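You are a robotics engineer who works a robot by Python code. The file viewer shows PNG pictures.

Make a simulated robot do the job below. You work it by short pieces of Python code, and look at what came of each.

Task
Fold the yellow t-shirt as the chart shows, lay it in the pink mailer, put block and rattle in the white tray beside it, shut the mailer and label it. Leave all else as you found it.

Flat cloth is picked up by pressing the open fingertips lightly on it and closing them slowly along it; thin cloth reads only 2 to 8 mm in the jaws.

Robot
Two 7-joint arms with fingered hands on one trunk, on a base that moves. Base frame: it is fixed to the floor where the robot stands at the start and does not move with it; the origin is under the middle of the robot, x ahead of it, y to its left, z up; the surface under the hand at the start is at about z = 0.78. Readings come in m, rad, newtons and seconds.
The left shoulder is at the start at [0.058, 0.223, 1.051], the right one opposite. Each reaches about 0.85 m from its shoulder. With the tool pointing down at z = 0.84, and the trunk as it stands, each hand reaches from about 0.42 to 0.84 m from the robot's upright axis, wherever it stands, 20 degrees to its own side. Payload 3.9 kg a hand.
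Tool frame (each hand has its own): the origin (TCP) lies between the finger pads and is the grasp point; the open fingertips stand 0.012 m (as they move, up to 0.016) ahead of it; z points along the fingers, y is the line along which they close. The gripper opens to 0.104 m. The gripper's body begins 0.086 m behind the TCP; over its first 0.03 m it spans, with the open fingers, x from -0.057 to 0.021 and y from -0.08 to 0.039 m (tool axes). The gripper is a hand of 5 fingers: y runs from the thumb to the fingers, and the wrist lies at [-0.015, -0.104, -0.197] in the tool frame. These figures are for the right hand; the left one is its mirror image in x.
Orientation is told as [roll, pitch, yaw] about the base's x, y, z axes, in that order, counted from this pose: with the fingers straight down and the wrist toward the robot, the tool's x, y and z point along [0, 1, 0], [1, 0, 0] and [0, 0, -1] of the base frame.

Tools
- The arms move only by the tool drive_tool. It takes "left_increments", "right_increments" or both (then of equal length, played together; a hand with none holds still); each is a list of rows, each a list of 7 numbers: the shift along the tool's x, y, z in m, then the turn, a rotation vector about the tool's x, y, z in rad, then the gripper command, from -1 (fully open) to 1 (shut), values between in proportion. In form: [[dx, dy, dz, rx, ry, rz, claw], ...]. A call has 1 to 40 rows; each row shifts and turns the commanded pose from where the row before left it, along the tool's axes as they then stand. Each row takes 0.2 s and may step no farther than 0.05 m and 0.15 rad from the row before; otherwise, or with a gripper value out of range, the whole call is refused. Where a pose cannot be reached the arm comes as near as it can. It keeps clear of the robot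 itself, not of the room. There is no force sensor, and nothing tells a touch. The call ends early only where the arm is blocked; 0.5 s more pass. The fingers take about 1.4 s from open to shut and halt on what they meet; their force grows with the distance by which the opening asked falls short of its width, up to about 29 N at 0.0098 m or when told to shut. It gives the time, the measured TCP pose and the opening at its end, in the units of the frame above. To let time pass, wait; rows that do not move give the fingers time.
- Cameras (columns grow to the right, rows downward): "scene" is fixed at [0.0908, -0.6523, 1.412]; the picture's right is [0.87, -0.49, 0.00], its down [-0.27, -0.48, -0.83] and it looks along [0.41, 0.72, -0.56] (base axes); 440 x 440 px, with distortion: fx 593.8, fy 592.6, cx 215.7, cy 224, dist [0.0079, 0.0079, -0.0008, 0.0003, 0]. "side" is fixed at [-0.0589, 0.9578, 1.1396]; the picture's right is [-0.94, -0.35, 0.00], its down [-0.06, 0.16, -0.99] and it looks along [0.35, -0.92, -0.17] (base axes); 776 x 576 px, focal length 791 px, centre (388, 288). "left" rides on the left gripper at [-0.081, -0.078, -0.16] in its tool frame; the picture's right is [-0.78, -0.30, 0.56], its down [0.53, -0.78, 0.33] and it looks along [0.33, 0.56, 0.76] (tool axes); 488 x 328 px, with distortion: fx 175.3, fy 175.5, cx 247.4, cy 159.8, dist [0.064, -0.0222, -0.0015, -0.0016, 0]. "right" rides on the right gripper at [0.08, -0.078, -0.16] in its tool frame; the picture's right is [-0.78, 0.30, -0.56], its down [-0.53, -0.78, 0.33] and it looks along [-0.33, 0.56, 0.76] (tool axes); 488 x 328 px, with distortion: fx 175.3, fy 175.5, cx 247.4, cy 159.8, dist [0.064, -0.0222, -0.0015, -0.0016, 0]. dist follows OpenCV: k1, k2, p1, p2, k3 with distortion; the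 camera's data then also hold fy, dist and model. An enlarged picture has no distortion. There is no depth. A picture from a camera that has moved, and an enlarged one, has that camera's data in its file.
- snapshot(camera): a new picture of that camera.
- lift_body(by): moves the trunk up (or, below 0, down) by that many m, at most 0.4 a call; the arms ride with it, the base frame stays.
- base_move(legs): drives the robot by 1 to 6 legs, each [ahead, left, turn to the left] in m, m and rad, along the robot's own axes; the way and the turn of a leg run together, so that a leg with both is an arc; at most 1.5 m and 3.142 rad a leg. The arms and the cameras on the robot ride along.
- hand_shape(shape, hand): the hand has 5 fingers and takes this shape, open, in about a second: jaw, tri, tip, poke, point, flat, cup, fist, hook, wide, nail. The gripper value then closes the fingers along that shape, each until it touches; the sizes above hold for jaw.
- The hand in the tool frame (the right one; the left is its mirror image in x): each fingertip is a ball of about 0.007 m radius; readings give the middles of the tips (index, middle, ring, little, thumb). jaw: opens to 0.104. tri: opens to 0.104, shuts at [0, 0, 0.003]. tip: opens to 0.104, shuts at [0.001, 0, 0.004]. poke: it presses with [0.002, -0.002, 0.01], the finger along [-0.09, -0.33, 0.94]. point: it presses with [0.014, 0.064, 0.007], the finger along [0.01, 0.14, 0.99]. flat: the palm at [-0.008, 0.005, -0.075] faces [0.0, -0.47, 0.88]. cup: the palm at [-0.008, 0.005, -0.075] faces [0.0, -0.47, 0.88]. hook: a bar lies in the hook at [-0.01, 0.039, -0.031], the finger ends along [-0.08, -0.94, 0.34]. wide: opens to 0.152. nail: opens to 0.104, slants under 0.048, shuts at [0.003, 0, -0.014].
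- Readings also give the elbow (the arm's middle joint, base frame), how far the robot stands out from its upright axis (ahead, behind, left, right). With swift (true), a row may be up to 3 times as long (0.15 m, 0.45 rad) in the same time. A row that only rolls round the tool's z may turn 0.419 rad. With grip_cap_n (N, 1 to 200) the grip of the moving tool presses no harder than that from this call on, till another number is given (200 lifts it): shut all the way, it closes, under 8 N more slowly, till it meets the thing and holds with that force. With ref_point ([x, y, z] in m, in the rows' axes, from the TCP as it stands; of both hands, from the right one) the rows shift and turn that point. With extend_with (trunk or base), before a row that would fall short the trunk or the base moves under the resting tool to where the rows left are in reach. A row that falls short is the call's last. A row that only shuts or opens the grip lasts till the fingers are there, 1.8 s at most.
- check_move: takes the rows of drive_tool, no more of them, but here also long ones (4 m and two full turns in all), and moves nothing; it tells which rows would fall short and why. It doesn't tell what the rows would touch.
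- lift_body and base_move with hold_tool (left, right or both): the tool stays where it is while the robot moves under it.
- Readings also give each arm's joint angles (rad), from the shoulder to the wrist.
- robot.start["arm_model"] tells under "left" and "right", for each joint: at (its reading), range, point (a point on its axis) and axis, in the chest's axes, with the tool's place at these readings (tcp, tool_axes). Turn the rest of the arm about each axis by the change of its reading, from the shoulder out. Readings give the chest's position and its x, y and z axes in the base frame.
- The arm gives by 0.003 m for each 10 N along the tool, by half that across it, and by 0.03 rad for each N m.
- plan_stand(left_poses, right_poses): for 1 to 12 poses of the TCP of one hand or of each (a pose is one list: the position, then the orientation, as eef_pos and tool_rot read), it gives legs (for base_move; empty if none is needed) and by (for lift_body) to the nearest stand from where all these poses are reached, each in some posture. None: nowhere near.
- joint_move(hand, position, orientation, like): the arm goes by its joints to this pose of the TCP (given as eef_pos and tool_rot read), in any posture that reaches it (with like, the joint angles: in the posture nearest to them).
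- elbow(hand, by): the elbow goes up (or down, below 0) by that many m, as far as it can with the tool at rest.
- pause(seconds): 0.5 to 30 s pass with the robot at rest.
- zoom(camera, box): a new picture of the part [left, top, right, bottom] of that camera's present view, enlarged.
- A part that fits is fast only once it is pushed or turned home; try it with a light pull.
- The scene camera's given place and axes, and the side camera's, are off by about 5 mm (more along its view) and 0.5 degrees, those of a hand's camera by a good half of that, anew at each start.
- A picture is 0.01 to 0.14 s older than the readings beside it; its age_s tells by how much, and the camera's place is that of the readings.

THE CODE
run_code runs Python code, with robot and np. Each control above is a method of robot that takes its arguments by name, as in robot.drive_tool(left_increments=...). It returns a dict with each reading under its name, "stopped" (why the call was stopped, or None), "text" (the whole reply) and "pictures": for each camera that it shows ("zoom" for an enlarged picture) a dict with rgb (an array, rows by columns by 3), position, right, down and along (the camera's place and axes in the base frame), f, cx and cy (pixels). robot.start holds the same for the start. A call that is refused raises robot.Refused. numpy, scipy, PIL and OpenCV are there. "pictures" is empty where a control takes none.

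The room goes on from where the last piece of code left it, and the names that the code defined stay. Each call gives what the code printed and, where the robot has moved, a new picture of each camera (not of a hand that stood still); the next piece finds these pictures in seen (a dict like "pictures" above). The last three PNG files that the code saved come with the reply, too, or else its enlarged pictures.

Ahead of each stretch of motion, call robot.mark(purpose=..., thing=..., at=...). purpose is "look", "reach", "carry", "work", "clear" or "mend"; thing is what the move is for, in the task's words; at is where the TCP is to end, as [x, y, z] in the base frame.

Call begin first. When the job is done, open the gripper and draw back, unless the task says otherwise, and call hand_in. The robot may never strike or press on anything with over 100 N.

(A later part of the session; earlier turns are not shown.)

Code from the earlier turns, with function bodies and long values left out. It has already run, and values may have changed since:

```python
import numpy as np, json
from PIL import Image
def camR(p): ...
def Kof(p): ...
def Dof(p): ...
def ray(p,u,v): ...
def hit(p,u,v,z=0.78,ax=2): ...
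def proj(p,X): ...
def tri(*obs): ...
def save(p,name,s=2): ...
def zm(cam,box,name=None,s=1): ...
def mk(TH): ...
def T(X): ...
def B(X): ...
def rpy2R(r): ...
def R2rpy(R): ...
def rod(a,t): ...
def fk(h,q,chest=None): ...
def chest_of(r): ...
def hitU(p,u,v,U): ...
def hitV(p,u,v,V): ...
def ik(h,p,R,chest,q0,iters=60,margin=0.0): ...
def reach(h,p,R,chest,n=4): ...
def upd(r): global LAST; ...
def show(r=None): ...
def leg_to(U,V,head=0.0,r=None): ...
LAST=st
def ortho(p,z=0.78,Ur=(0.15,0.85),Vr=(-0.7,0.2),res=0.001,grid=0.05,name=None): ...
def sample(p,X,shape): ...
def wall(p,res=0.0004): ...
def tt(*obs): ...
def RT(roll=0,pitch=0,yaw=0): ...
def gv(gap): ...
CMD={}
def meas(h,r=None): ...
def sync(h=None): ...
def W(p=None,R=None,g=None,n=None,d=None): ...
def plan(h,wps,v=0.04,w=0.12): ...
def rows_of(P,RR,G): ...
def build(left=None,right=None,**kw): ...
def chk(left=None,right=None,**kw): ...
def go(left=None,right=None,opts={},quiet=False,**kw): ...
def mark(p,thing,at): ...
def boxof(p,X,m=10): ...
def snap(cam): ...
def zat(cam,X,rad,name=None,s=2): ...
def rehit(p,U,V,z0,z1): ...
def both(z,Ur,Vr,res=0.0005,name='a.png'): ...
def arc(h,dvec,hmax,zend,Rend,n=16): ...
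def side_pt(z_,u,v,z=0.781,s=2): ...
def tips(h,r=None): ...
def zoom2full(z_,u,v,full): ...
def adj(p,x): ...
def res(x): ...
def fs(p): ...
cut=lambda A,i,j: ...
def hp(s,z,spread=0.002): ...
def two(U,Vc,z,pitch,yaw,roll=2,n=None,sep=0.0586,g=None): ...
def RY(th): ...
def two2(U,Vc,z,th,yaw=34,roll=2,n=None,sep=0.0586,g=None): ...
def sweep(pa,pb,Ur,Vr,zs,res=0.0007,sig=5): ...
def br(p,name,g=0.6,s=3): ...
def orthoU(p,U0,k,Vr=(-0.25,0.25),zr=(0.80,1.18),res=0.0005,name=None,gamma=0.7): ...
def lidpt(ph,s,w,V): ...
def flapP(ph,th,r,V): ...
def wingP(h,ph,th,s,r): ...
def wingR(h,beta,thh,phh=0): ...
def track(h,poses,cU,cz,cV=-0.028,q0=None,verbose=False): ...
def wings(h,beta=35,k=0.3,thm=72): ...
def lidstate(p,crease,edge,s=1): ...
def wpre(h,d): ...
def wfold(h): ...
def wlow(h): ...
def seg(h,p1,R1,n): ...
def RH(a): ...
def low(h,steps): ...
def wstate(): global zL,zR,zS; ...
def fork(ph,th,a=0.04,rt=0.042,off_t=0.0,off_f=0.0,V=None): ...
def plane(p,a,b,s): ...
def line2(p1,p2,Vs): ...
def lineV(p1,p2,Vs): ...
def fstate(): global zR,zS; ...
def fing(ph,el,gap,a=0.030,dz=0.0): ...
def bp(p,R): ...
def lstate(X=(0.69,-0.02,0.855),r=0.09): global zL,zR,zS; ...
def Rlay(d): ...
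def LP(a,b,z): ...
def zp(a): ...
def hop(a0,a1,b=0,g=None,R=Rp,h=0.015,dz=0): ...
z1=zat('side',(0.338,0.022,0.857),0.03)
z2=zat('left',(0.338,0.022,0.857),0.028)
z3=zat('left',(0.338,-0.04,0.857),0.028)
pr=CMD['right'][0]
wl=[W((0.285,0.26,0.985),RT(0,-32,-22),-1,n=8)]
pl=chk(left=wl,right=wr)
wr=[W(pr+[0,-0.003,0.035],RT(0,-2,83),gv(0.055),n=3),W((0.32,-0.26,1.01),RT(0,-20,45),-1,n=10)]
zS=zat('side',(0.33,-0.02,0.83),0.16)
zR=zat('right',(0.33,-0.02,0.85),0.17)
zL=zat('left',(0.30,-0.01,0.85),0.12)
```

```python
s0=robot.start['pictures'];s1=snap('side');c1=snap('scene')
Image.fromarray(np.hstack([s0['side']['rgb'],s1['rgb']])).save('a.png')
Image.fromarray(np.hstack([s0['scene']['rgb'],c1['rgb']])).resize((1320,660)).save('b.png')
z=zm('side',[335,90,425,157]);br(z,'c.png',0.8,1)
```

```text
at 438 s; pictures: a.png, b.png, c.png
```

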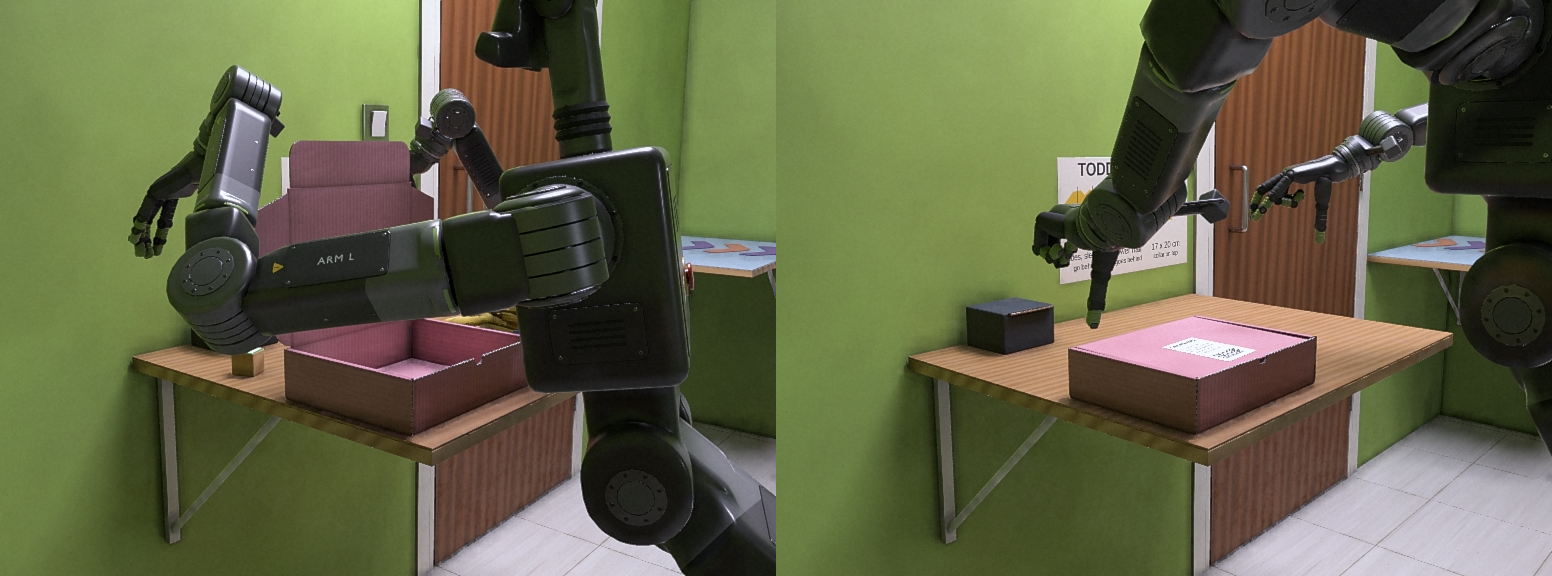

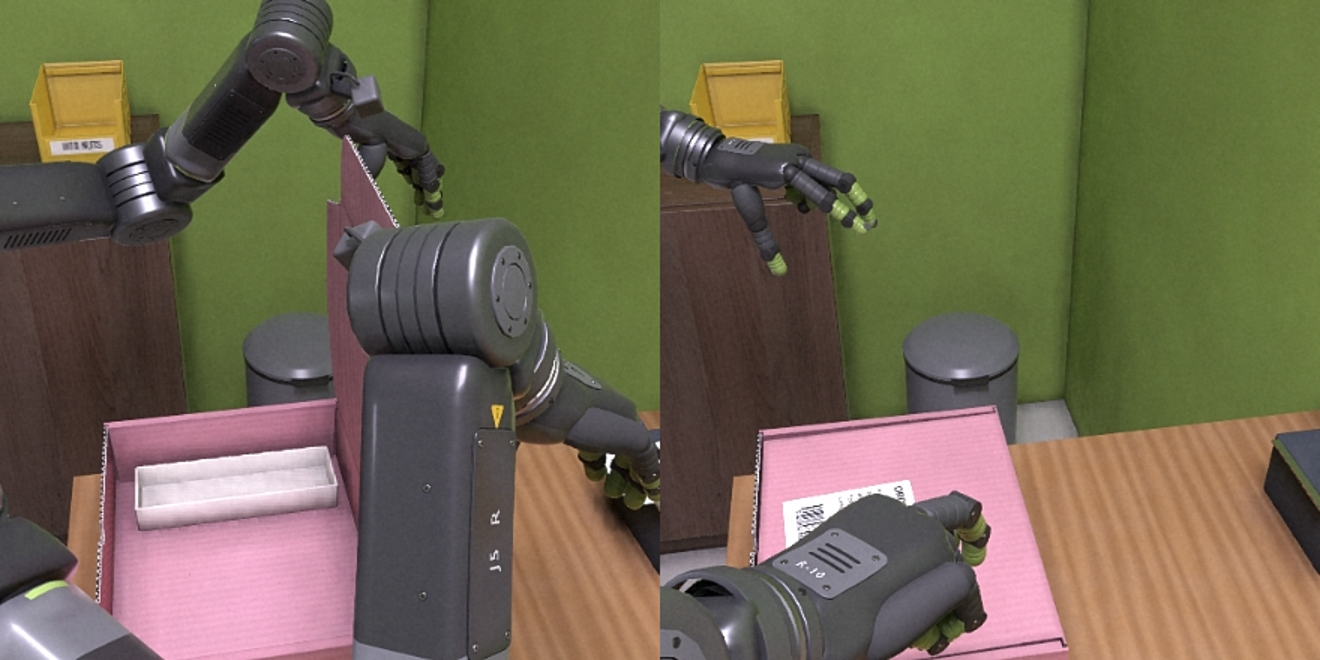

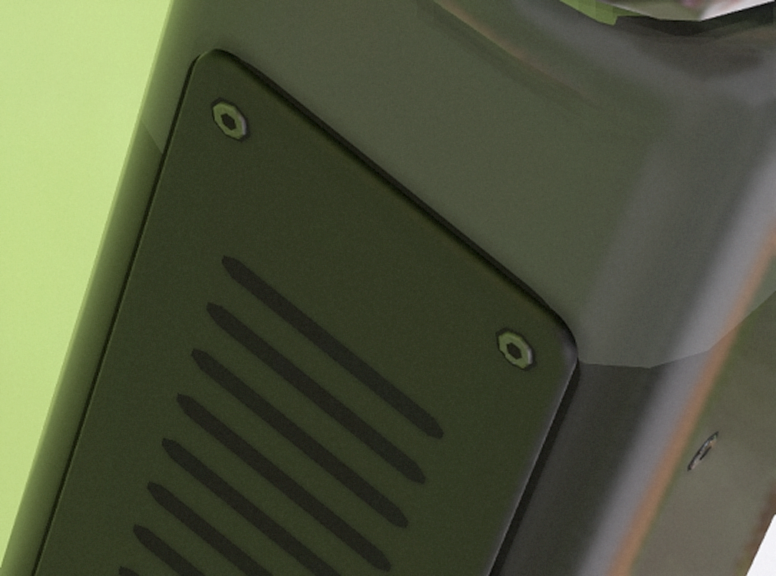

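Request:
hand_in()

```text
Handed in.
```

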